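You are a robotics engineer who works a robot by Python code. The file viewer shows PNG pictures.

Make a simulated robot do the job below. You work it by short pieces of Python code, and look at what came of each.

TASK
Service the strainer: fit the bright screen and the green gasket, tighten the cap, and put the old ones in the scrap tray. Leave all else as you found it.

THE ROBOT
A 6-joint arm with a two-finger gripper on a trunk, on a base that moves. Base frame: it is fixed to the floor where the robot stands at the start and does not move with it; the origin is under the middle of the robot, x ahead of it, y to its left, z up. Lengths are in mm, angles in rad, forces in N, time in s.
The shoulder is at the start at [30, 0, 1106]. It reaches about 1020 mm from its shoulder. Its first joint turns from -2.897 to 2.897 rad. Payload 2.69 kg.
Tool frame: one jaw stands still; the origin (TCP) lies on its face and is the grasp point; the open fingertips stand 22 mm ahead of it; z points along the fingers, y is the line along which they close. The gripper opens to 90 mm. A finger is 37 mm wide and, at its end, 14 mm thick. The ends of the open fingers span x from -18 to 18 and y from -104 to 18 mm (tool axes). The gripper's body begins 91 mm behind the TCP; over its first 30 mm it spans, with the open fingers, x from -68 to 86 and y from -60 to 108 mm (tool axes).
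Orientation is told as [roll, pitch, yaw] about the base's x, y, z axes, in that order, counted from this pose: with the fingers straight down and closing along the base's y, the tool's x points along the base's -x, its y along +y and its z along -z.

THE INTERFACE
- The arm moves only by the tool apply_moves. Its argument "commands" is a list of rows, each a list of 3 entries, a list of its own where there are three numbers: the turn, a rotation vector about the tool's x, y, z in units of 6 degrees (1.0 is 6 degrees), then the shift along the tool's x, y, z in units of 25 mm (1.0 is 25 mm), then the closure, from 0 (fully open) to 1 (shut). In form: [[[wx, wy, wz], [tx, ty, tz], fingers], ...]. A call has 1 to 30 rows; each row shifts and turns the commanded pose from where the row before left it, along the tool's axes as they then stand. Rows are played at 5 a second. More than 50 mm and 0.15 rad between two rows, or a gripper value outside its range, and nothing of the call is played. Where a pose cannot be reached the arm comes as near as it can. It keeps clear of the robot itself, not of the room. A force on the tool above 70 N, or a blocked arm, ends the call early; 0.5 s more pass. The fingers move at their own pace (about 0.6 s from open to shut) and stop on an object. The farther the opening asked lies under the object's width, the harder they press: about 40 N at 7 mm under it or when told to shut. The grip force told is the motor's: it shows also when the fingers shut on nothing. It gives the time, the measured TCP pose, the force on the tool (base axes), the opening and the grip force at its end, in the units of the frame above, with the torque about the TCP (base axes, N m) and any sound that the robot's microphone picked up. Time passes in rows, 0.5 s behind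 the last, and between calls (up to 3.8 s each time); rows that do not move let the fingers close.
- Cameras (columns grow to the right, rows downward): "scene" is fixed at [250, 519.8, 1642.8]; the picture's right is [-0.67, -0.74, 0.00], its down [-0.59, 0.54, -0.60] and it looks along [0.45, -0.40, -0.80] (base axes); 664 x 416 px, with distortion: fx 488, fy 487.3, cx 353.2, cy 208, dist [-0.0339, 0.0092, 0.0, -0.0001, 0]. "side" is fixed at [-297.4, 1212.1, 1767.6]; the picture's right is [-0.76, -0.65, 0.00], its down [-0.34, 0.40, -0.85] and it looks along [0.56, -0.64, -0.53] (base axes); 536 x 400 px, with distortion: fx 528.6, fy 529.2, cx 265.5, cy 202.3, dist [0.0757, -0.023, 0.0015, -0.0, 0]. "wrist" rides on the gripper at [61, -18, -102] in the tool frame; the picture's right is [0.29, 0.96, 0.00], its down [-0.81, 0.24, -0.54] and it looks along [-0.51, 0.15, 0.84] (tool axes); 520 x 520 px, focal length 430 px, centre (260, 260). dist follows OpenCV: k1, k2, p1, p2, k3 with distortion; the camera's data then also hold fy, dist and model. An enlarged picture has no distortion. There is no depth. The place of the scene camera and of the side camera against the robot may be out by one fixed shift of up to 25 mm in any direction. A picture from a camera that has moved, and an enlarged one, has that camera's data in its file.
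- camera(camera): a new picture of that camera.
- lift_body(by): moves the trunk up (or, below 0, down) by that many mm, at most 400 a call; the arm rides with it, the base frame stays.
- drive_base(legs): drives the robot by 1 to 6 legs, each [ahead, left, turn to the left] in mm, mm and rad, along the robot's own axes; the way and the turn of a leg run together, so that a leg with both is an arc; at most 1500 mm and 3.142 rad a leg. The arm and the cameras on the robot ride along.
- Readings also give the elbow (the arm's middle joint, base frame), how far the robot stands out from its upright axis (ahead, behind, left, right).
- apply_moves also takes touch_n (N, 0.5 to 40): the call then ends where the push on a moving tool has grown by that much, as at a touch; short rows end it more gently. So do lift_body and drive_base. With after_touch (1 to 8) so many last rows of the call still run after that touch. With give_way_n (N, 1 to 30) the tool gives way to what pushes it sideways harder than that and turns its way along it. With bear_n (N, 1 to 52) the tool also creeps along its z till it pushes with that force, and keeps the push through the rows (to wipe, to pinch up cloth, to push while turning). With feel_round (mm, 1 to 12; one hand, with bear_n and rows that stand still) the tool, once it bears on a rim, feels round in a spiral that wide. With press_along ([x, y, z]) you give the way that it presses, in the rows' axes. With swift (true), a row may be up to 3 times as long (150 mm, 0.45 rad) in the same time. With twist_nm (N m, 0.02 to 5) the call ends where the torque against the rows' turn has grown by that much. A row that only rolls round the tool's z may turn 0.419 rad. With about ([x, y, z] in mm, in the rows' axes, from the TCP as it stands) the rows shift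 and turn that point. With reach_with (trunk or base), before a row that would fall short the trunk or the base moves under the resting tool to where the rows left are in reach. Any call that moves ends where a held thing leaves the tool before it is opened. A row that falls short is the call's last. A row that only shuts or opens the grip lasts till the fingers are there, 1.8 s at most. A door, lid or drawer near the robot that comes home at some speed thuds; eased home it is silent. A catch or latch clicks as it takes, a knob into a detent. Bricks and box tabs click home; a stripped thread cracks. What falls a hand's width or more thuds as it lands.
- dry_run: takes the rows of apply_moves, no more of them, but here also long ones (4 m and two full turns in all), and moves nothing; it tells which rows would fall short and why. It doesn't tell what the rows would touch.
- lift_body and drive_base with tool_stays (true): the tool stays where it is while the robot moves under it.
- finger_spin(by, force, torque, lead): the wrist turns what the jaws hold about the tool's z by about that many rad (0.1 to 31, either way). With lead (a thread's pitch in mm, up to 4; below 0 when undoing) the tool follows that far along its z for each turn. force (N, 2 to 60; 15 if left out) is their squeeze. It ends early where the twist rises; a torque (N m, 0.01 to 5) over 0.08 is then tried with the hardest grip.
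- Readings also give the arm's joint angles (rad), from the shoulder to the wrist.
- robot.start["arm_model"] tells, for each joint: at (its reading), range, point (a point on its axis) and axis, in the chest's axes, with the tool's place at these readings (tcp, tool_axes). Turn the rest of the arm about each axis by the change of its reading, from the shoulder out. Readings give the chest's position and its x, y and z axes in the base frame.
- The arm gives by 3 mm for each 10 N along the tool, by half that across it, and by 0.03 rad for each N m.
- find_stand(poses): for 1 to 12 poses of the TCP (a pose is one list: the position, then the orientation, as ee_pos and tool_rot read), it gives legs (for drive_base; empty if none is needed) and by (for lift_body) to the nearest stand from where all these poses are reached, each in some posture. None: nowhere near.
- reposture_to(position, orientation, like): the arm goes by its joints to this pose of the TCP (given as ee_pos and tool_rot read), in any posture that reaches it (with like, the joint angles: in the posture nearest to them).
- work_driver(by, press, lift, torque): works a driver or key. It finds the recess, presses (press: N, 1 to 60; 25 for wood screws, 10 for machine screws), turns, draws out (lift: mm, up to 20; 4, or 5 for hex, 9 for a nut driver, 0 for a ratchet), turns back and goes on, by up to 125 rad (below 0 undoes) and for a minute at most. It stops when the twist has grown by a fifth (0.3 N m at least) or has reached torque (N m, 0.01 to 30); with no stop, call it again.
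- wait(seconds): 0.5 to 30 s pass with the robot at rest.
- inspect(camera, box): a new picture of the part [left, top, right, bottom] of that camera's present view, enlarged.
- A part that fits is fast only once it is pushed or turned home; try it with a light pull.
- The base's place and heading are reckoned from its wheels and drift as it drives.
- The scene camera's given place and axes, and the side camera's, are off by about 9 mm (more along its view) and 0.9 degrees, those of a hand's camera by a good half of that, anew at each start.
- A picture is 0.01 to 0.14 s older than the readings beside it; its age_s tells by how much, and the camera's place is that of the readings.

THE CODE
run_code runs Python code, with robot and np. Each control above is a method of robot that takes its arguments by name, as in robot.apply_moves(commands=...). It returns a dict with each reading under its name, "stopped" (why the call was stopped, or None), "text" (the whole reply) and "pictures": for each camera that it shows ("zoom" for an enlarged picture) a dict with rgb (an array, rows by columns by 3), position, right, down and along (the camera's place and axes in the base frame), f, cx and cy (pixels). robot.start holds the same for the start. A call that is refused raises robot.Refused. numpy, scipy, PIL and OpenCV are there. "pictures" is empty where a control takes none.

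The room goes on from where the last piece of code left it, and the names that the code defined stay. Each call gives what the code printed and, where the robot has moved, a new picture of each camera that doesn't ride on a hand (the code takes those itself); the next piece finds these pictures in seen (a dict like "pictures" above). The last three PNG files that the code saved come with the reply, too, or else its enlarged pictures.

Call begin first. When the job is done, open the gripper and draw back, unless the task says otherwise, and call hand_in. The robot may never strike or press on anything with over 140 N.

Request:
begin()

```text
The code runs in /workdir/runs/start0.
time: 0.0
ee_pos: [462.5, -260.2, 939.3]
tool_rot: [0.003, 0.001, -0.001]
ft_force: [-0.1, 0.3, -0.1]
moment: [0.01, -0.02, -0.01]
opening: 89.9
finger_force: 0.0
joint angles: [0.545, 0.508, 0.0, 1.937, 0.0, 0.695, -0.545]
elbow: [229.9, -120.0, 1440.3]
trunk travel left (down, up): [-175.0, 365.0]
robot x, y, heading: [0.8, 0.8, -0.002]
stands out: [544.0, 270.0, 270.0, 369.0]
chest position: [3.1, -2.3, 1105.4]
chest axes: [[1.0, 0.0, -0.0026], [0.0, 1.0, 0.0014], [0.0026, -0.0014, 1.0]]
at 0 s; pictures: scene, side
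```

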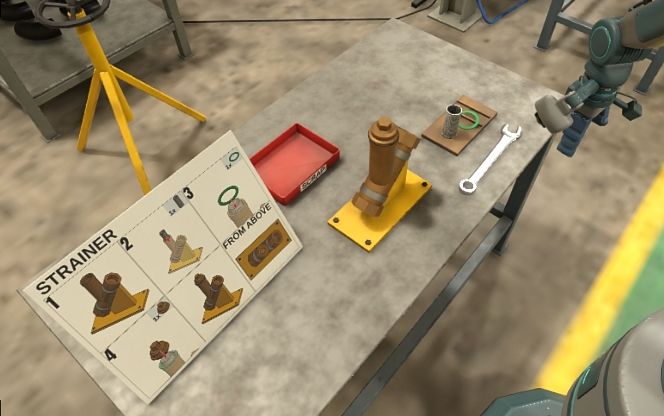

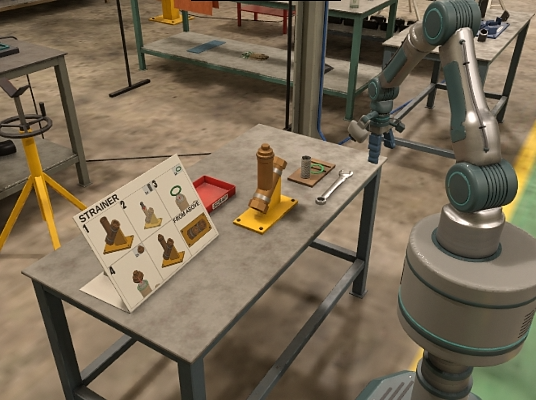

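```python
import os, json
from PIL import Image
print(robot.start.keys())
print(robot.start['arm_model'])
def save(p, name):
    Image.fromarray(np.asarray(p['rgb']).astype(np.uint8)).save(name)
r = robot.inspect(camera='scene', box=[10,120,310,410])
print(r['text']); print({k:v for k,v in r['pictures']['zoom'].items() if k!='rgb'}, r['pictures']['zoom']['rgb'].shape)
save(r['pictures']['zoom'],'a.png')
r = robot.inspect(camera='scene', box=[310,100,450,260])
save(r['pictures']['zoom'],'b.png')
r = robot.inspect(camera='scene', box=[410,80,540,210])
save(r['pictures']['zoom'],'c.png')
```

```text
dict_keys(['stopped', 'text', 'time', 'ee_pos', 'tool_rot', 'ft_force', 'moment', 'opening', 'finger_force', 'joint angles', 'elbow', 'trunk travel left (down, up)', 'robot x, y, heading', 'stands out', 'chest position', 'chest axes', 'pictures', 'arm_model'])
{'at': [0.54419, 0.50807, 0.0, 1.93801, 0.0007, 0.69377, -0.54489], 'range': [[-2.86234, 2.86234], [-1.46608, 2.05949], [0.0, 0.0], [0.03491, 2.56563], [-2.86234, 2.86234], [-2.00713, 2.00713], [-3.00197, 3.00197]], 'point': [[27.6, 1.3, -172.4], [27.1, 1.5, 0.7], [77.5, -29.0, 107.2], [224.6, -118.1, 336.5], [316.4, -173.7, 270.2], [456.5, -258.4, 75.2], [456.8, -258.5, 5.2]], 'axis': [[0.0026, -0.0014, -1.0], [0.5178, 0.8555, 0.0002], [0.0, 0.0, 0.0], [0.5178, 0.8555, 0.0002], [0.5501, -0.3328, -0.7659], [0.5183, 0.8552, 0.0007], [0.0042, -0.0018, -1.0]], 'slides': [False, False, False, False, False, False, False], 'tcp': [457.5, -258.8, -162.8], 'tool_axes': [[-1.0, -0.0001, -0.0042], [-0.0001, 1.0, -0.0018], [0.0042, -0.0018, -1.0]]}
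1.40 times; it has an f, cx and cy of its own
{'position': array([ 250. ,  519.8, 1642.8]), 'right': array([-0.6702, -0.7422,  0.    ]), 'down': array([-0.5935,  0.5359, -0.6004]), 'along': array([ 0.4456, -0.4024, -0.7997]), 'f': 684.9, 'cx': 505.3, 'cy': 125.5, 'age_s': 0.084} (415, 664, 3)
at 0 s; pictures: a.png, b.png, c.png
```

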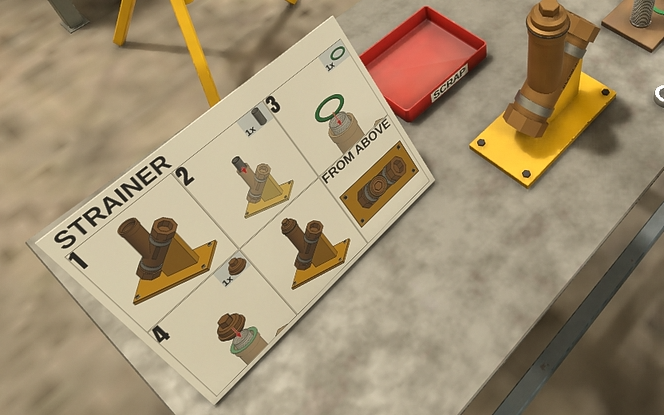

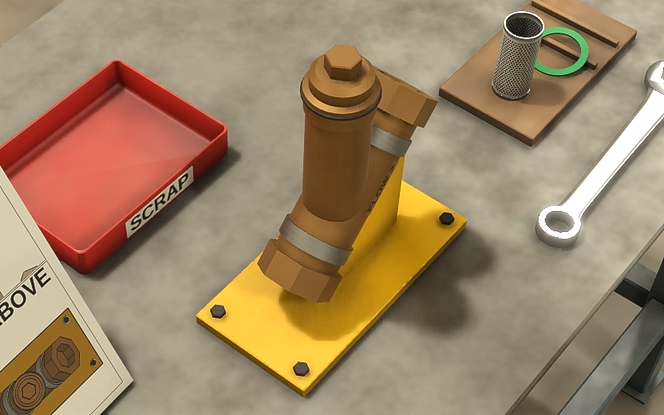

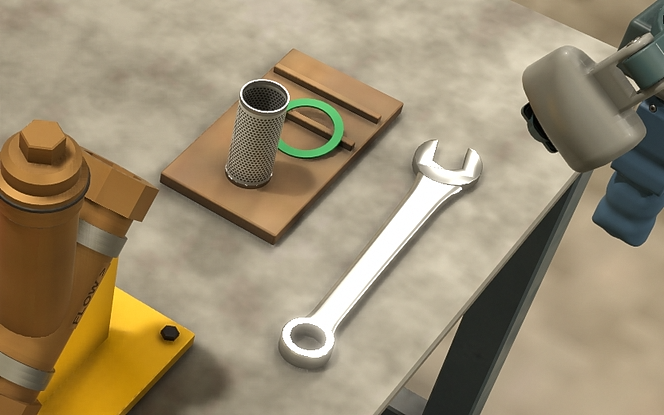

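```python
def zoom(cam, box, name):
    r = robot.inspect(camera=cam, box=[int(b) for b in box])
    p = r['pictures']['zoom']
    save(p, name)
    return p
zoom('scene',[130,130,290,270],'a.png')
zoom('scene',[20,240,200,400],'b.png')
zoom('scene',[170,200,310,340],'c.png')
```

```text
at 0 s; pictures: a.png, b.png, c.png
```

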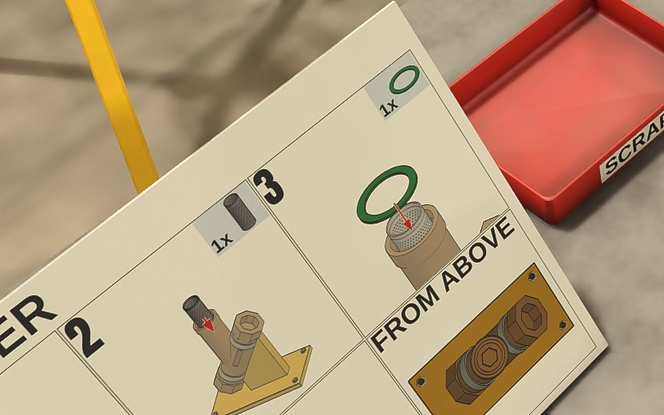

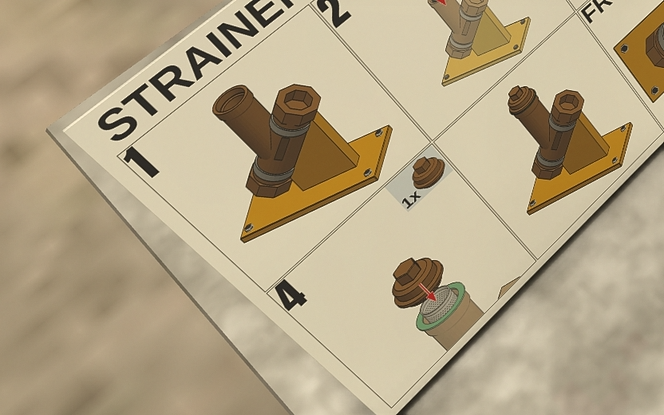

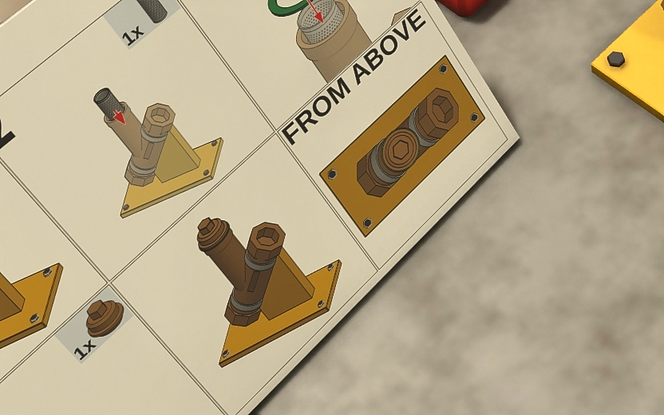

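```python
zoom('side',[220,130,320,240],'a.png')
zoom('side',[280,135,370,215],'b.png')
r=robot.camera(camera='wrist'); save(r['pictures']['wrist'],'c.png'); print({k:v for k,v in r['pictures']['wrist'].items() if k!='rgb'})
print({k:v for k,v in robot.start['pictures']['scene'].items() if k!='rgb'})
```

```text
{'position': array([ 403. , -279.2, 1042.1]), 'right': array([-0.2883,  0.9576,  0.001 ]), 'down': array([0.8081, 0.2428, 0.5366]), 'along': array([ 0.5136,  0.1555, -0.8438]), 'f': 430.2, 'cx': 260.0, 'cy': 260.0, 'age_s': 0.022}
{'position': array([ 250. ,  519.8, 1642.8]), 'right': array([-0.6702, -0.7422,  0.    ]), 'down': array([-0.5935,  0.5359, -0.6004]), 'along': array([ 0.4456, -0.4024, -0.7997]), 'f': 488.0, 'cx': 353.2, 'cy': 208.0, 'fy': 487.3, 'dist': array([-0.0339,  0.0092,  0.    , -0.0001,  0.    ]), 'model': 'radial', 'age_s': 0.084}
at 0 s; pictures: a.png, b.png, c.png
```

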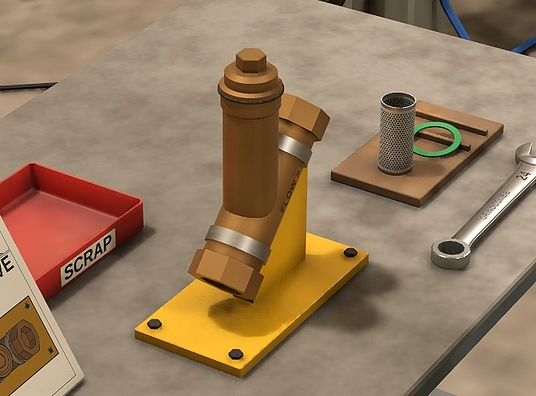

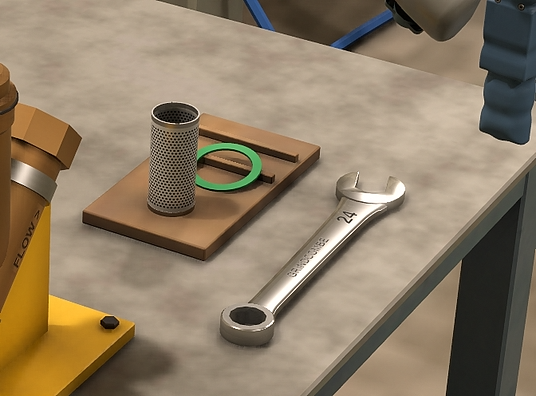

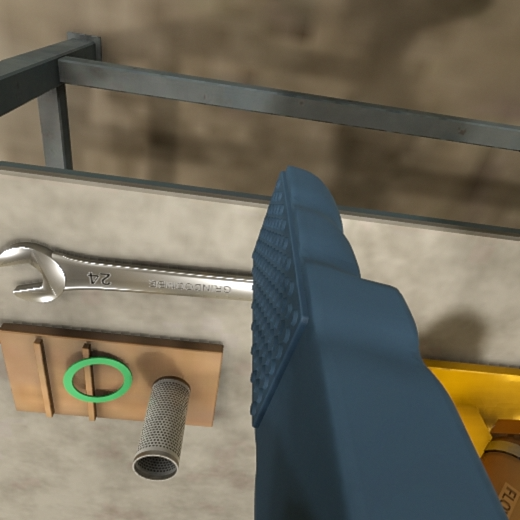

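```python
import cv2
from scipy.spatial.transform import Rotation as Rot
np.set_printoptions(precision=3, suppress=True, linewidth=150)
def ray(p,u,v):
    f=p['f']; fy=p.get('fy',f)
    if 'dist' in p and p['dist'] is not None:
        K=np.array([[f,0,p['cx']],[0,fy,p['cy']],[0,0,1.]])
        x,y=cv2.undistortPoints(np.array([[[u,v]]],float),K,np.array(p['dist'],float)).ravel()
    else:
        x=(u-p['cx'])/f; y=(v-p['cy'])/fy
    d=np.array(p['along'])+x*np.array(p['right'])+y*np.array(p['down'])
    return np.array(p['position'],float), d/np.linalg.norm(d)
def proj(p,X):
    X=np.atleast_2d(X)-np.array(p['position'])
    c=np.stack([X@p['right'],X@p['down'],X@p['along']],1)
    f=p['f']; fy=p.get('fy',f)
    if 'dist' in p and p['dist'] is not None:
        K=np.array([[f,0,p['cx']],[0,fy,p['cy']],[0,0,1.]])
        return cv2.projectPoints(c,np.zeros(3),np.zeros(3),K,np.array(p['dist'],float))[0].reshape(-1,2)
    return np.stack([p['cx']+f*c[:,0]/c[:,2],p['cy']+fy*c[:,1]/c[:,2]],1)
def tri(*obs):
    A=np.zeros((3,3));b=np.zeros(3);rs=[]
    for p,u,v in obs:
        o,d=ray(p,u,v); M=np.eye(3)-np.outer(d,d); A+=M; b+=M@o; rs.append((o,M))
    X=np.linalg.solve(A,b)
    return X,[round(float(np.linalg.norm(M@(X-o))),2) for o,M in rs]
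def onz(p,u,v,z):
    o,d=ray(p,u,v); return o+d*(z-o[2])/d[2]
W0=r['pictures']['wrist']
sb=zoom('scene',[310,100,450,260],'a.png'); sc=zoom('scene',[410,80,540,210],'a.png')
db=zoom('side',[220,130,320,240],'a.png'); dc=zoom('side',[280,135,370,215],'a.png'); os.remove('a.png')
print('captop',tri((sb,343,58),(db,251,55)))
print('bolt1',tri((sb,218,311),(db,154,323)))
print('bolt2',tri((sb,301,368),(db,236,353)))
print('bolt3',tri((sb,446,217),(db,350,251)))
print('screen top',tri((sc,265,96),(dc,176,113)), tri((sc,265,96),(dc,176,113),(W0,156,465)))
print('gasket',tri((sc,308,128),(dc,226,166)), tri((sc,308,128),(dc,226,166),(W0,97,380)))
print('ring',tri((sc,307,337),(dc,247,317)))
print('board corner',tri((sc,275,236),(dc,205,250)), tri((sc,275,236),(dc,205,250),(W0,222,346)))
print('open end',tri((sc,452,160),(dc,372,187)))
```

```text
captop (array([ 703.459,   42.698, 1029.964]), [6.45, 6.45])
bolt1 (array([742.186, 136.008, 772.946]), [7.57, 7.57])
bolt2 (array([651.777, 123.287, 773.565]), [6.75, 6.75])
bolt3 (array([677.488, -77.374, 781.19 ]), [6.35, 6.35])
screen top (array([ 741.827, -236.502,  866.657]), [5.93, 5.93]) (array([ 759.962, -266.274,  837.421]), [5.05, 12.7, 10.53])
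gasket (array([ 738.477, -302.065,  796.196]), [5.97, 5.97]) (array([ 757.593, -336.605,  764.027]), [4.79, 12.97, 9.48])
ring (array([ 606.263, -147.417,  780.899]), [5.76, 5.76])
board corner (array([ 687.607, -206.912,  780.263]), [6.02, 6.02]) (array([ 697.958, -230.878,  753.02 ]), [3.3, 14.85, 14.5])
open end (array([ 645.13 , -369.298,  783.793]), [6.06, 6.06])
at 0 s; pictures: 012_zoom.png, 013_zoom.png, 014_zoom.png
```

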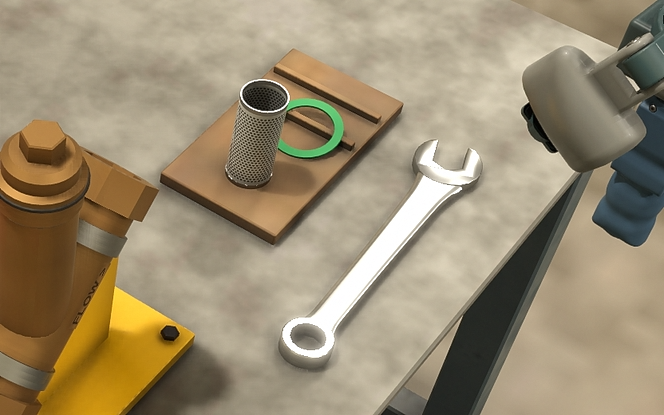

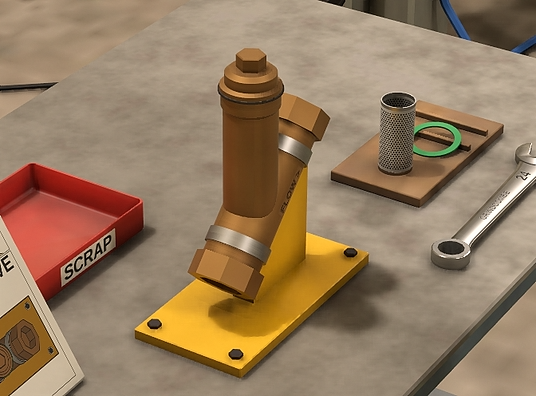

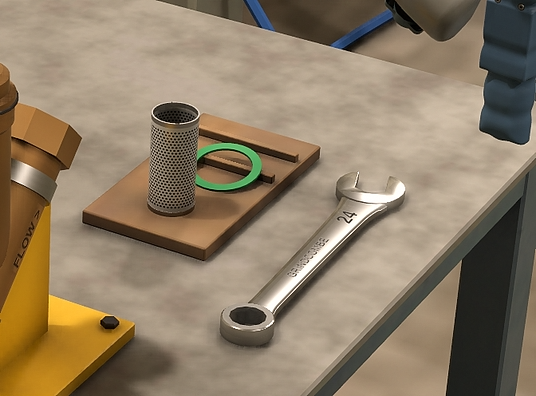

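```python
R0=np.diag([-1.,1,-1])
def Rof(rpy): return Rot.from_euler('xyz',rpy).as_matrix()@R0
def rpy(R): return Rot.from_matrix(R@R0.T).as_euler('xyz')
def Ryaw(a,pitch=0,roll=0): return Rof([roll,pitch,a])
ST={'r':robot.start,'g':0.0}
def upd(r):
    if 'ee_pos' in r: ST['r']=r
    return r
def P(): return np.array(ST['r']['ee_pos'],float)
def RR(): return Rof(ST['r']['tool_rot'])
def show(r=None):
    r=r or ST['r']
    print('t',r.get('time'),'pos',r['ee_pos'],'rot',r['tool_rot'],'F',r['ft_force'],'M',r['moment'],'open',r['opening'],'ff',r['finger_force'],'stop',r['stopped'])
def mkrows(p0,Ra,p1,Rb,g,step=40,astep=0.14,n=None):
    p0=np.array(p0,float);p1=np.array(p1,float)
    rv=Rot.from_matrix(Ra.T@Rb).as_rotvec()
    if n is None: n=max(1,int(np.ceil(np.linalg.norm(p1-p0)/step)),int(np.ceil(np.linalg.norm(rv)/astep)))
    rows=[];Rc=Ra.copy()
    for i in range(n):
        d=Rc.T@((p1-p0)/n)
        rows.append([list(map(float,rv/n/np.radians(6))),list(map(float,d/25)),float(g)])
        Rc=Rc@Rot.from_rotvec(rv/n).as_matrix()
    return rows
def goto(p,R=None,g=None,step=40,astep=0.14,quiet=False,**kw):
    if g is None: g=ST['g']
    ST['g']=g
    if R is None: R=RR()
    rows=mkrows(P(),RR(),p,R,g,step,astep)
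    for i in range(0,len(rows),30):
        r=upd(robot.apply_moves(commands=rows[i:i+30],**kw))
        if r['stopped']: break
    if not quiet or r['stopped']: show(r)
    return r
def dry(p,R,p0=None,Ra=None):
    rows=mkrows(P(),RR(),p,R,ST['g'],step=100,astep=0.3)
    return robot.dry_run(commands=rows)['text']
def wrist(name=None):
    r=robot.camera(camera='wrist'); p=r['pictures']['wrist']; p['tcp']=P(); p['R']=RR()
    if name: save(p,name)
    return p
r=goto([462.5,-260,1090],Ryaw(0))
print(r['text'])
W1=wrist('a.png')
print(dry([600,-260,1090],Ryaw(0)))
print(dry([700,30,1150],Ryaw(0)))
for nm,uv in dict(tray1=(297,124),tray2=(340,153),tray3=(285,199),e1=(556,134),e2=(322,414),e3=(393,18)).items():
    print(nm,onz(robot.start['pictures']['scene'],*uv,745 if nm[0]=='e' else 775))
```

```text
t 2.0 pos [460.7, -260.3, 1091.0] rot [0.003, 0.001, -0.001] F [0.4, 0.3, 0.3] M [-0.02, 0.0, 0.02] open 89.9 ff 0.1 stop None
time: 2.0
ee_pos: [460.7, -260.3, 1091.0]
tool_rot: [0.003, 0.001, -0.001]
ft_force: [0.4, 0.3, 0.3]
moment: [-0.02, 0.0, 0.02]
opening: 89.9
finger_force: 0.1
joint angles: [0.545, 0.295, 0.0, 1.796, 0.0, 1.051, -0.545]
elbow: [162.3, -80.0, 1481.6]
joints allow a turn about the tool's z of: [3.491, -2.443]
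trunk travel left (down, up): [-175.0, 365.0]
robot x, y, heading: [0.8, 0.8, -0.002]
stands out: [542.0, 270.0, 270.0, 367.0]
chest position: [2.7, -2.0, 1105.4]
chest axes: [[1.0, 0.0, -0.0023], [0.0, 1.0, 0.0011], [0.0023, -0.0011, 1.0]]
every row is in reach
every row is in reach
tray1 [1029.637    9.49   775.   ]
tray2 [879.299  -5.25  775.   ]
tray3 [855.554 180.304 775.   ]
e1 [ 574.626 -488.117  745.   ]
e2 [451.083 411.915 745.   ]
e3 [1241.48  -551.287  745.   ]
at 2 s; pictures: scene, side, a.png
```

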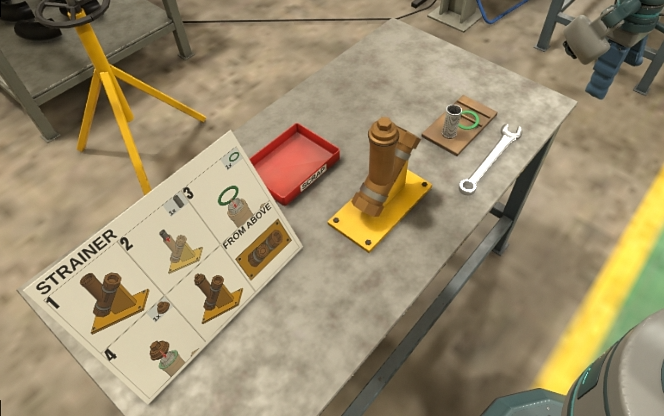

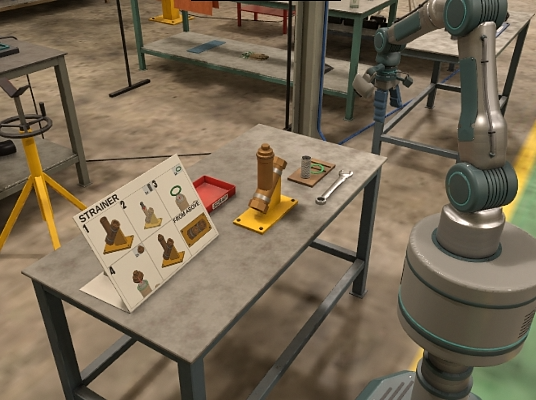

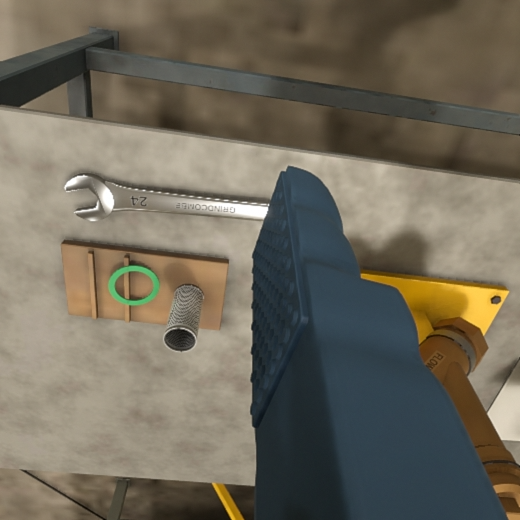

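```python
poses=[[720,20,1000,0,0,0],[720,20,1150,0,0,0],[620,-260,765,0,0,0],[760,-265,820,0,0,0],[757,-340,765,0,0,0],[930,80,790,0,0,0],[570,20,1000,0,0,0]]
r=robot.find_stand(poses=poses); print(r['text'])
r=robot.find_stand(poses=poses[:5]); print(r['text'])
print(tri((W0,97,380),(W1,133,286)), tri((W0,156,465),(W1,181,339)), tri((W0,222,346),(W1,229,260)))
for uv in [(0,108),(519,182),(0,468),(250,484)]: print(onz(W1,*uv,745))
```

```text
legs: [[225.0, 0.0, 0.0]]
by: 0.0
legs: [[150.0, -75.0, 0.0]]
by: 0.0
(array([ 737.159, -335.885,  768.341]), [1.67, 1.67]) (array([ 738.402, -266.404,  838.368]), [0.95, 0.95]) (array([ 674.821, -233.46 ,  756.429]), [0.6, 0.6])
[ 572.753 -498.968  745.   ]
[491.127  49.358 745.   ]
[1220.163 -511.936  745.   ]
[1142.966  -73.643  745.   ]
at 2 s; pictures: scene, side
```

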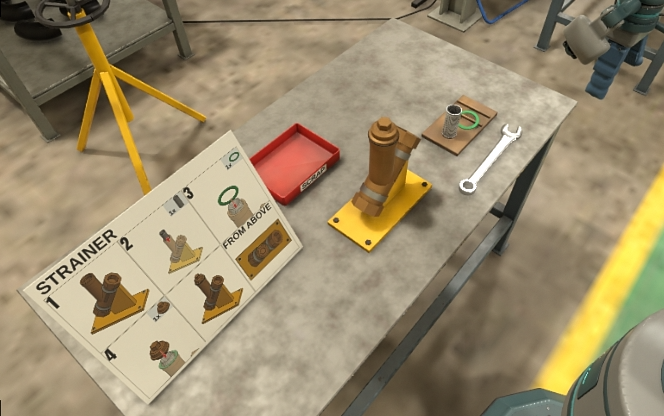

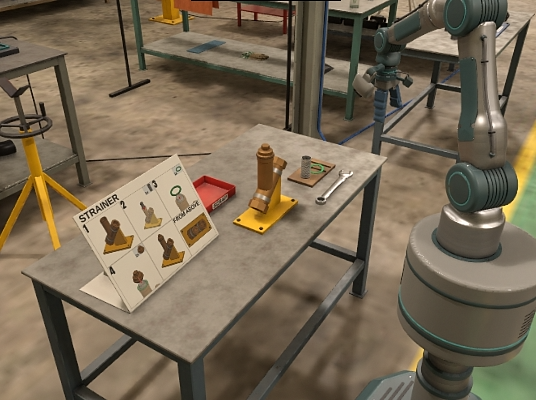

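```python
r=upd(robot.drive_base(legs=[[180,-50,0]])); print(r['text'])
W2=wrist('a.png')
```

```text
time: 3.9
ee_pos: [639.5, -307.3, 1092.1]
tool_rot: [-0.001, 0.0, 0.0]
ft_force: [-0.4, 0.0, -0.3]
moment: [0.03, 0.06, 0.0]
opening: 89.9
finger_force: 0.1
joint angles: [0.541, 0.291, 0.0, 1.799, -0.002, 1.047, -0.541]
elbow: [339.0, -129.1, 1482.4]
trunk travel left (down, up): [-175.0, 365.0]
robot x, y, heading: [177.4, -48.8, -0.006]
stands out: [543.0, 270.0, 270.0, 366.0]
chest position: [180.4, -51.0, 1105.1]
chest axes: [[1.0, 0.0002, -0.0026], [-0.0002, 1.0, 0.0013], [0.0026, -0.0013, 1.0]]
at 4 s; pictures: scene, side, a.png
```

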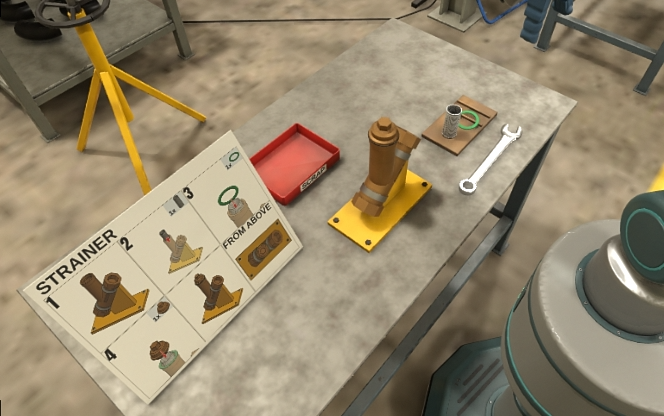

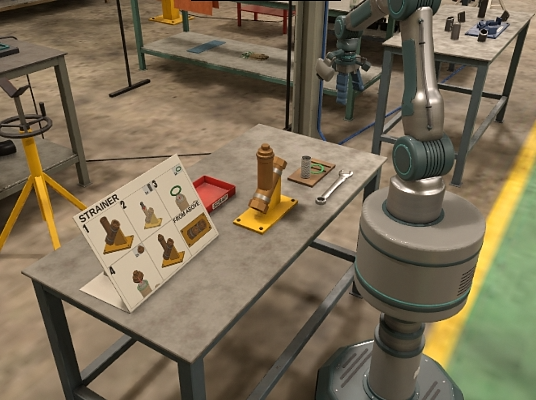

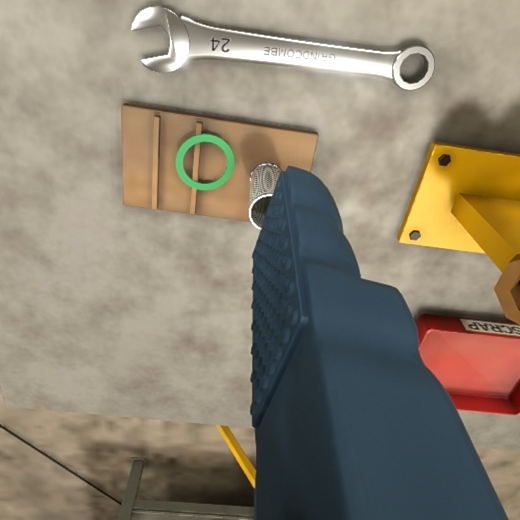

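```python
V=[W2]
def sheet(ps,name,cols=3,sz=520):
    ims=[np.asarray(p['rgb']) if isinstance(p,dict) else p for p in ps]
    ims=[cv2.resize(i,(sz,sz),interpolation=cv2.INTER_AREA) for i in ims]
    while len(ims)%cols: ims.append(np.zeros_like(ims[0]))
    Image.fromarray(np.vstack([np.hstack(ims[i:i+cols]) for i in range(0,len(ims),cols)])).save(name)
for p,a,pit in [([680,-200,1090],0,0),([680,-250,1090],0.8,0),([700,-250,1090],1.6,0),([700,-200,1090],-0.8,0),([700,-150,1090],-1.6,0),([680,-80,1110],-0.8,0)]:
    r=goto(p,Ryaw(a,pit))
    if r['stopped']: break
    upd(robot.wait(seconds=0.5))
    V.append(wrist())
sheet(V[1:],'a.png')
```

```text
t 5.1 pos [677.0, -199.5, 1091.0] rot [-0.003, 0.0, 0.0] F [0.6, 0.1, 0.6] M [-0.01, -0.02, -0.03] open 89.9 ff 0.1 stop None
t 7.1 pos [683.1, -252.1, 1088.1] rot [0.002, 0.002, 0.808] F [0.3, -0.1, -0.1] M [0.04, 0.0, 0.02] open 89.9 ff 0.1 stop None
t 9.3 pos [697.6, -249.1, 1091.2] rot [-0.002, 0.005, 1.603] F [-0.1, 0.1, 0.1] M [-0.04, 0.02, -0.01] open 89.9 ff 0.1 stop None
t 13.9 pos [699.5, -200.4, 1091.2] rot [0.003, 0.006, -0.8] F [-1.0, 0.3, 0.4] M [0.0, 0.02, 0.0] open 89.9 ff 0.1 stop None
t 16.7 pos [700.4, -151.0, 1089.3] rot [-0.002, 0.0, -1.599] F [0.3, -0.4, 1.2] M [0.02, -0.01, -0.02] open 89.9 ff 0.1 stop None
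t 18.9 pos [680.6, -80.7, 1111.5] rot [0.005, -0.005, -0.801] F [-0.4, -0.6, 0.8] M [0.02, 0.0, 0.0] open 89.9 ff 0.0 stop None
at 19 s; pictures: scene, side, a.png
```

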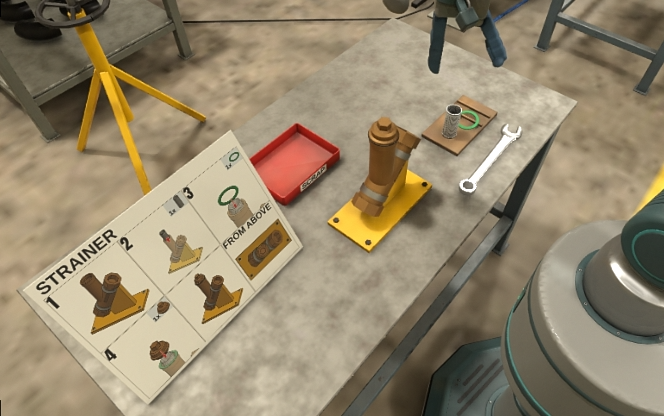

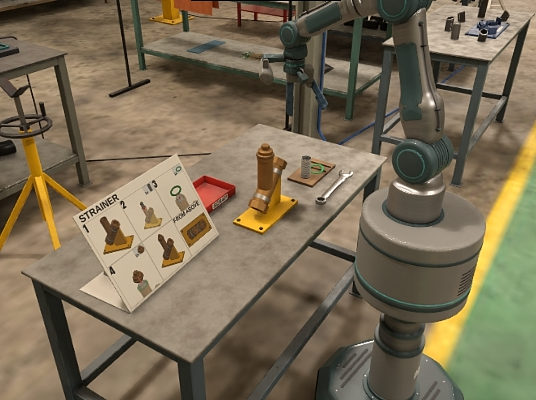

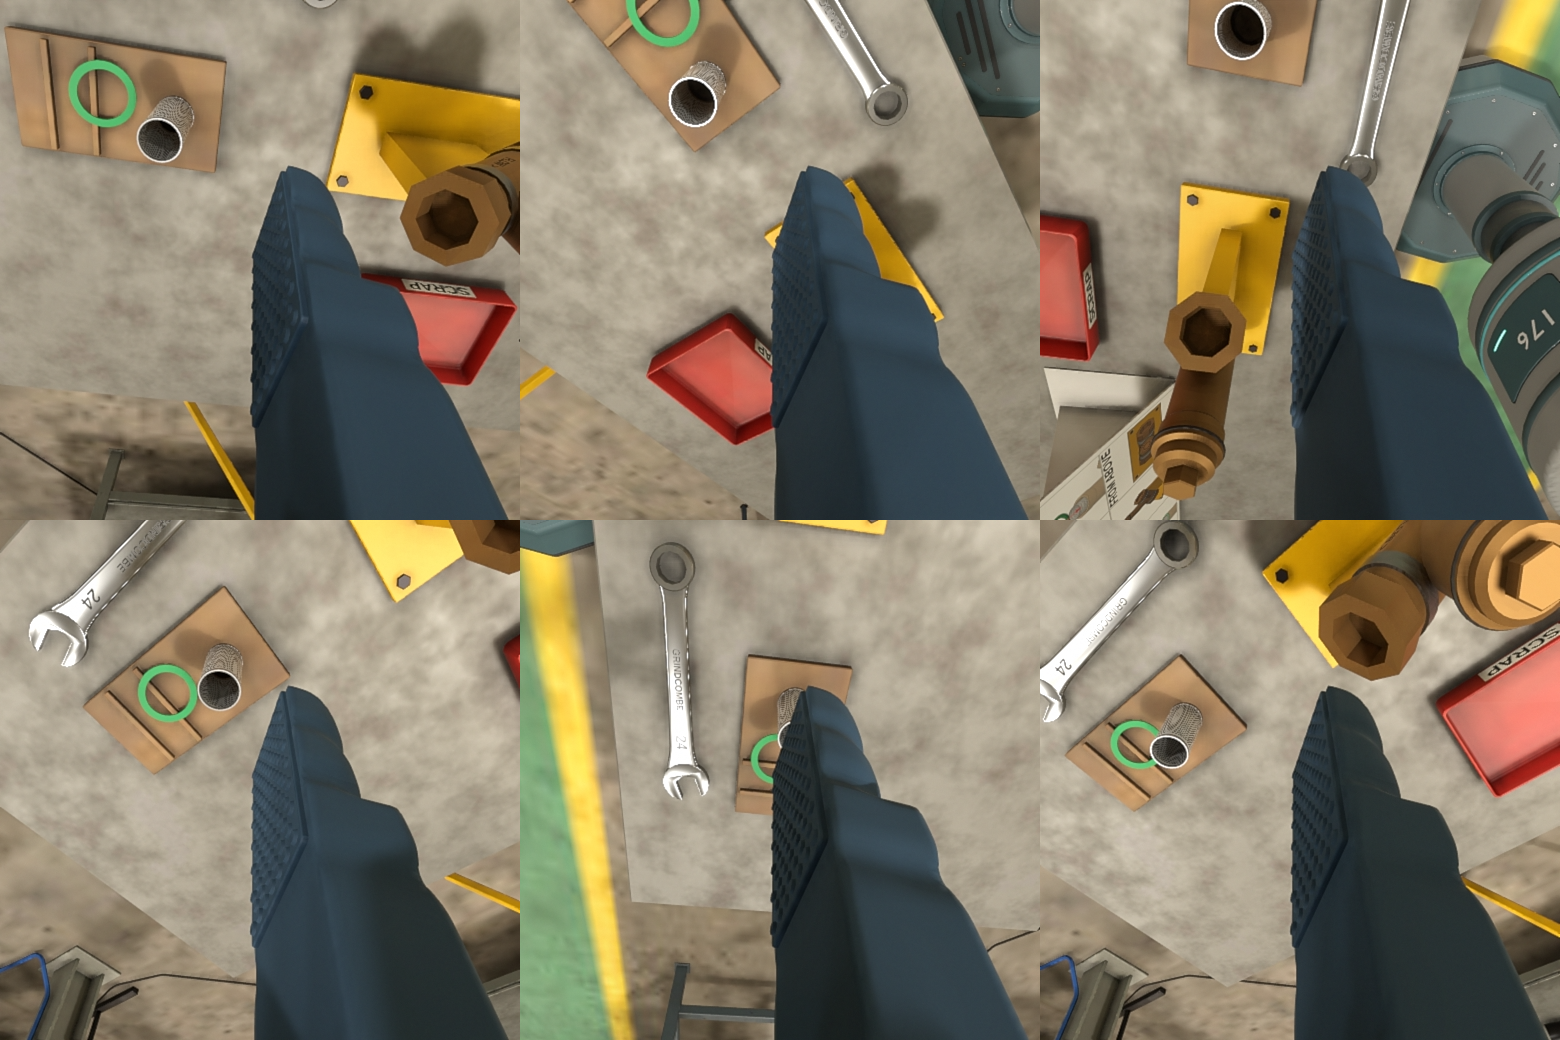

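```python
show()
for i in range(3):
    show(upd(robot.apply_moves(commands=[[[0,0,0],[0,0,0],0]])))
for i in range(4):
    show(upd(robot.apply_moves(commands=[[[0,0,0],[0,0,-0.2],0]])))
    show(upd(robot.wait(seconds=0.5)))
for i in range(4):
    show(upd(robot.apply_moves(commands=[[[0,0,0],[0,0,0.2],0]])))
for p in V:
    Rc=np.stack([p['right'],p['down'],p['along']],1)
    print(p['R'].T@(p['position']-p['tcp']), Rot.from_matrix(p['R'].T@Rc).as_rotvec())
```

```text
t 19.4 pos [681.4, -81.7, 1110.5] rot [0.005, -0.004, -0.803] F [-0.2, -0.1, 0.4] M [0.02, -0.01, -0.04] open 89.9 ff 0.0 stop None
t 19.7 pos [681.4, -81.7, 1110.5] rot [0.005, -0.004, -0.803] F [-0.9, 0.1, -1.0] M [-0.02, 0.0, 0.0] open 89.9 ff 0.0 stop None
t 20.0 pos [681.4, -81.7, 1110.5] rot [0.005, -0.004, -0.803] F [0.4, -0.3, 0.1] M [0.0, 0.0, 0.02] open 89.9 ff 0.0 stop None
t 20.3 pos [681.4, -81.7, 1110.5] rot [0.005, -0.004, -0.803] F [-0.1, -0.1, -0.8] M [0.0, 0.01, 0.0] open 89.9 ff 0.0 stop None
t 21.0 pos [680.1, -80.4, 1116.0] rot [0.005, -0.004, -0.803] F [0.5, 0.6, 0.8] M [-0.01, -0.02, 0.01] open 89.9 ff 0.0 stop None
t 21.5 pos [681.2, -78.9, 1115.9] rot [0.005, -0.004, -0.803] F [0.5, -0.7, -0.2] M [0.02, 0.02, 0.04] open 89.9 ff 0.1 stop None
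t 22.1 pos [680.4, -79.5, 1120.1] rot [0.005, -0.004, -0.803] F [-0.1, 0.2, -0.5] M [0.02, -0.01, -0.02] open 89.9 ff 0.0 stop None
t 22.6 pos [680.6, -79.5, 1119.9] rot [0.005, -0.004, -0.803] F [-0.6, -0.2, 0.7] M [0.01, 0.0, 0.04] open 89.9 ff 0.0 stop None
t 23.3 pos [680.8, -80.2, 1126.3] rot [0.005, -0.004, -0.803] F [-0.4, 0.4, -0.3] M [0.03, -0.02, 0.0] open 89.9 ff 0.0 stop None
t 23.8 pos [680.8, -80.2, 1126.4] rot [0.005, -0.004, -0.803] F [-0.4, -0.3, 0.1] M [-0.01, -0.01, 0.02] open 89.9 ff 0.1 stop None
t 24.3 pos [680.7, -79.1, 1129.3] rot [0.005, -0.004, -0.803] F [0.3, -0.2, -0.1] M [0.0, -0.01, -0.01] open 89.9 ff 0.1 stop None
t 24.8 pos [680.8, -79.1, 1129.2] rot [0.005, -0.004, -0.803] F [-0.1, 0.0, 0.2] M [0.03, 0.01, -0.01] open 89.9 ff 0.0 stop None
t 25.5 pos [680.3, -77.7, 1125.2] rot [0.005, -0.004, -0.803] F [0.1, 0.0, -0.6] M [0.01, 0.01, 0.0] open 89.9 ff 0.0 stop None
t 26.1 pos [680.0, -79.5, 1121.0] rot [0.005, -0.004, -0.803] F [1.1, -0.7, -0.2] M [0.02, 0.03, -0.04] open 89.9 ff 0.1 stop None
t 27.0 pos [680.5, -79.7, 1116.7] rot [0.005, -0.004, -0.803] F [0.5, -0.1, -0.2] M [0.02, 0.01, -0.01] open 89.9 ff 0.1 stop None
t 27.5 pos [680.8, -79.4, 1110.3] rot [0.005, -0.004, -0.803] F [-0.6, 0.0, 0.0] M [0.0, -0.01, -0.02] open 89.9 ff 0.0 stop None
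[  61.2    -19.702 -101.58 ] [-0.485 -0.36   1.242]
[  60.699  -18.601 -100.542] [-0.484 -0.362  1.242]
[  61.334  -17.686 -102.634] [-0.487 -0.36   1.245]
[  62.052  -17.253 -101.657] [-0.485 -0.364  1.242]
[  61.432  -18.657 -100.89 ] [-0.486 -0.36   1.243]
[  62.003  -15.16  -102.77 ] [-0.485 -0.359  1.245]
[  62.502  -17.284 -102.739] [-0.486 -0.361  1.244]
at 28 s; pictures: scene, side
```

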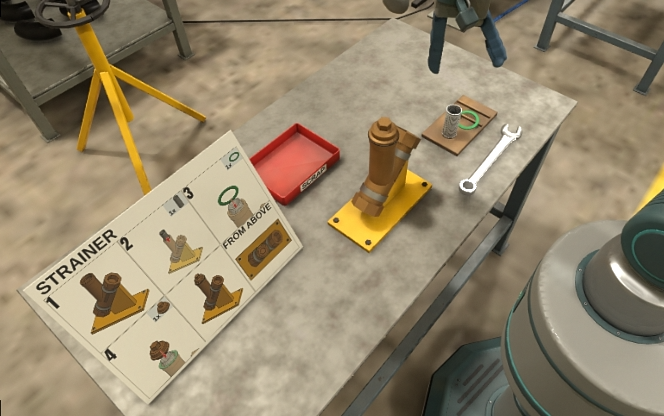

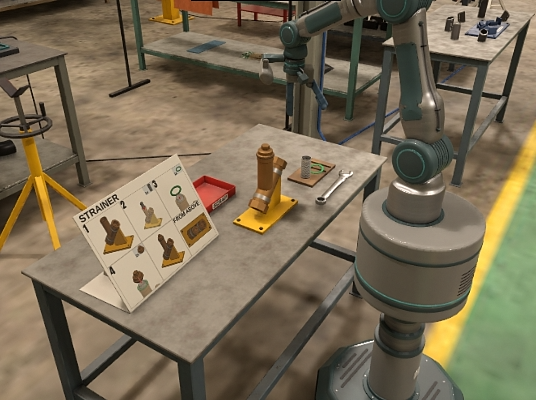

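```python
for i in range(6):
    r=upd(robot.apply_moves(commands=[[[0,0,0],[0,0,-0.2 if i<3 else 0.2],0]]))
    p=wrist(); print(r['ee_pos'],p['position'],p['along'],p['right'],r['joint angles'],r['chest position'],r['elbow'])
print(repr(r['joint angles']), repr(p['along'].tolist()))
```

```text
[681.8, -79.2, 1116.0] [ 625.5  -47.4 1219. ] [ 0.474 -0.263 -0.84 ] [0.49  0.872 0.003] [0.063, 0.202, 0.0, 1.855, 0.0, 1.075, 0.74] [180.1, -49.2, 1105.9] [326.5, -56.3, 1494.0]
[681.0, -79.5, 1120.2] [ 624.4  -47.9 1222.3] [ 0.473 -0.264 -0.841] [0.49  0.872 0.002] [0.065, 0.197, 0.0, 1.848, 0.0, 1.086, 0.738] [180.1, -49.3, 1105.9] [324.6, -55.7, 1495.2]
[681.2, -80.3, 1125.7] [ 624.6  -48.3 1227.7] [ 0.473 -0.262 -0.841] [0.49  0.872 0.004] [0.065, 0.194, 0.0, 1.841, 0.0, 1.098, 0.738] [180.0, -49.2, 1105.9] [325.8, -56.5, 1496.9]
[680.6, -79.3, 1119.9] [ 625.9  -48.  1221.6] [ 0.474 -0.262 -0.841] [0.489 0.873 0.004] [0.065, 0.199, 0.0, 1.848, 0.0, 1.086, 0.74] [180.2, -49.2, 1105.9] [324.2, -56.5, 1497.2]
[680.9, -80.0, 1115.3] [ 625.   -49.2 1217.7] [ 0.473 -0.261 -0.841] [0.489 0.872 0.005] [0.065, 0.201, 0.0, 1.857, 0.0, 1.075, 0.738] [180.3, -49.3, 1105.9] [327.8, -56.0, 1495.4]
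[682.5, -79.7, 1111.3] [ 624.   -48.3 1213.6] [ 0.475 -0.263 -0.84 ] [0.489 0.872 0.004] [0.065, 0.206, 0.0, 1.864, 0.0, 1.061, 0.74] [180.2, -49.2, 1105.9] [327.4, -56.9, 1493.5]
[0.065, 0.206, 0.0, 1.864, 0.0, 1.061, 0.74] [0.4749, -0.2625, -0.84]
at 31 s; pictures: scene, side
```

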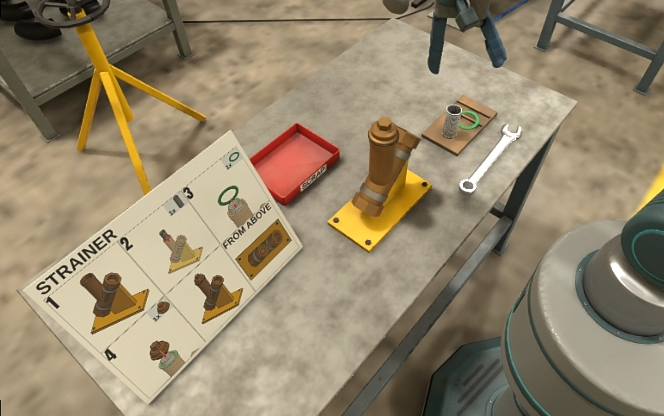

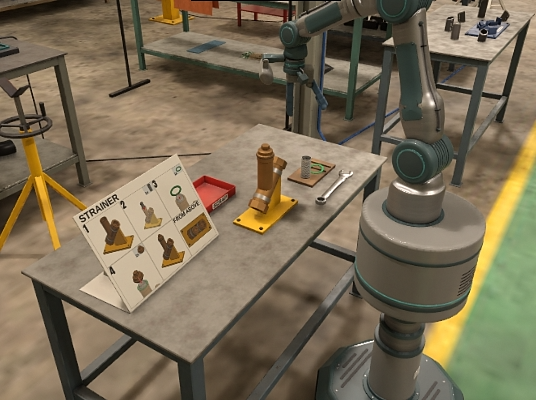

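```python
CAM_T=np.mean([p['R'].T@(p['position']-p['tcp']) for p in V],0)
CAM_T=np.array([61.4,-18.0,-101.9])
def camR(p): 
    M=np.stack([p['right'],p['down'],p['along']],1); u,s,vt=np.linalg.svd(M); return u@vt
CAM_R=Rot.from_matrix([p['R'].T@camR(p) for p in V]).mean().as_matrix()
print(CAM_R)
K={'p':P(),'R':RR(),'vp':0.5,'vr':1e-5}
def fuse(pm,Rm,vp=0.5,vr=9e-6):
    e=pm-K['p']; er=Rot.from_matrix(Rm@K['R'].T).as_rotvec()
    if np.linalg.norm(e)>3.5: K['vp']=100
    if np.linalg.norm(er)>0.015: K['vr']=1
    k=K['vp']/(K['vp']+vp); K['p']=K['p']+k*e; K['vp']*=1-k
    k=K['vr']/(K['vr']+vr); K['R']=Rot.from_rotvec(k*er).as_matrix()@K['R']; K['vr']*=1-k
def upd(r,reset=False):
    if 'ee_pos' in r:
        old=ST['r']; ST['r']=r
        if reset or r['stopped']: K['vp']=100;K['vr']=1
        pm=np.array(r['ee_pos'],float); Rm=Rof(r['tool_rot'])
        same=np.linalg.norm(pm-np.array(old['ee_pos']))<0.25 and K['vp']<50
        samer=np.linalg.norm(np.array(r['tool_rot'])-np.array(old['tool_rot']))<0.0012 and K['vr']<0.5
        fuse(pm,Rm,vp=50 if same else 0.5, vr=1e-3 if samer else 9e-6)
    return r
def P(): return K['p'].copy()
def RR(): return K['R'].copy()
def play(rows,**kw):
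    p=P();R=RR();d=0;a=0
    ab=np.array(kw.get('about',[0,0,0]),float)
    for w,t,g in rows:
        q=p+R@ab+R@(np.array(t)*25); R=R@Rot.from_rotvec(np.array(w)*np.radians(6)).as_matrix(); p=q-R@ab
        d+=25*np.linalg.norm(t); a+=np.linalg.norm(w)*0.105
    r=robot.apply_moves(commands=rows,**kw)
    ST['g']=rows[-1][2]
    K['p']=p;K['R']=R;K['vp']+=0.01+(0.004*d)**2+(0.5*a)**2;K['vr']+=(0.002*a)**2+(1e-5*d)**2
    return upd(r,reset=any(k in kw for k in('bear_n','give_way_n','feel_round')))
def show(r=None):
    r=r or ST['r']
    print('t',r.get('time'),'pos',r['ee_pos'],'est',np.round(P(),1),'rot',np.round(rpy(RR()),3),'F',r['ft_force'],'M',r['moment'],'open',r['opening'],'ff',r['finger_force'],'stop',r['stopped'], *[l for l in r['text'].split('\n') if 'sound' in l.lower() or 'heard' in l.lower()])
def goto(p,R=None,g=None,step=40,astep=0.14,quiet=False,**kw):
    if g is None: g=ST['g']
    if R is None: R=RR()
    rows=mkrows(P(),RR(),p,R,g,step,astep)
    for i in range(0,len(rows),30):
        r=play(rows[i:i+30],**kw)
        if r['stopped']: break
    if not quiet or r['stopped']: show(r)
    return r
def wrist(name=None,settle=True):
    if settle: upd(robot.wait(seconds=0.5))
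    r=robot.camera(camera='wrist'); p=r['pictures']['wrist']
    Rm=camR(p)@CAM_R.T; pm=np.array(p['position'])-Rm@CAM_T
    if ST.get('lastcam') is None or np.linalg.norm(ST['lastcam']-pm)>0.3: fuse(pm,Rm,vp=0.5,vr=2e-6)
    ST['lastcam']=pm
    p['tcp']=P(); p['R']=RR(); p['raw']=(np.array(p['position']),camR(p))
    if name: save(p,name)
    return p
for p in V: p['raw']=(np.array(p['position']),camR(p))
n0=len(V)
for p,a,pit,ro in [([640,-120,1100],0,0,0),([650,-200,1050],0.3,0.35,0),([660,-290,980],0,0,0),([640,-300,960],0.5,0.2,0.2),([720,-330,960],1.3,0.0,-0.2),([760,-300,1000],2.0,0,0),([700,-230,980],-0.6,0.25,0),([730,-210,1000],-1.3,0.,0.2),([690,-230,1130],-0.3,0.45,0)]:
    r=goto(p,Ryaw(a,pit,ro))
    if r['stopped']: break
    V.append(wrist())
sheet(V[n0:],'a.png')
```

```text
[[ 0.287 -0.809 -0.513]
 [ 0.958  0.243  0.154]
 [-0.    -0.536  0.844]]
t 33.2 pos [638.8, -120.2, 1101.0] est [ 639.3 -120.1 1100.6] rot [ 0.     0.001 -0.005] F [0.1, 0.8, -0.2] M [0.01, 0.01, -0.02] open 89.9 ff 0.1 stop None
t 35.8 pos [651.4, -200.0, 1049.4] est [ 650.6 -200.  1049.8] rot [-0.    0.35  0.3 ] F [0.2, 0.3, 0.4] M [0.0, 0.0, 0.02] open 89.9 ff 0.0 stop None
t 37.5 pos [659.8, -292.0, 979.9] est [ 659.9 -290.9  980. ] rot [-0.  0. -0.] F [-0.3, 0.3, 0.0] M [-0.02, 0.01, -0.03] open 89.9 ff 0.0 stop None
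t 39.3 pos [638.3, -298.4, 959.2] est [ 639.5 -299.5  959.8] rot [0.2   0.2   0.501] F [-0.6, 0.9, -0.7] M [-0.03, -0.02, 0.06] open 89.9 ff 0.0 stop None
t 41.8 pos [720.4, -330.0, 960.8] est [ 720.2 -330.   960.4] rot [-0.2    0.001  1.3  ] F [0.0, 0.4, -0.1] M [0.04, -0.02, 0.03] open 89.9 ff 0.2 stop None
t 44.1 pos [760.3, -300.1, 999.5] est [ 760.1 -300.   999.8] rot [-0.001 -0.001  2.   ] F [0.1, 0.4, 0.8] M [0.0, 0.01, 0.0] open 89.9 ff 0.1 stop None
t 48.9 pos [699.6, -230.1, 980.9] est [ 699.7 -230.1  980.7] rot [-0.004  0.251 -0.605] F [0.7, -0.1, -0.1] M [-0.02, -0.02, -0.02] open 89.9 ff 0.0 stop None
t 51.1 pos [728.9, -209.7, 997.6] est [ 729.5 -209.9  999. ] rot [ 0.2    0.001 -1.299] F [0.2, -0.4, 0.1] M [-0.03, 0.0, 0.0] open 89.9 ff 0.1 stop None
t 53.9 pos [690.2, -230.0, 1130.3] est [ 690.1 -230.  1130.2] rot [ 0.002  0.449 -0.298] F [0.0, -0.3, 0.1] M [-0.01, 0.01, 0.0] open 89.9 ff 0.1 stop None
at 54 s; pictures: scene, side, a.png
```

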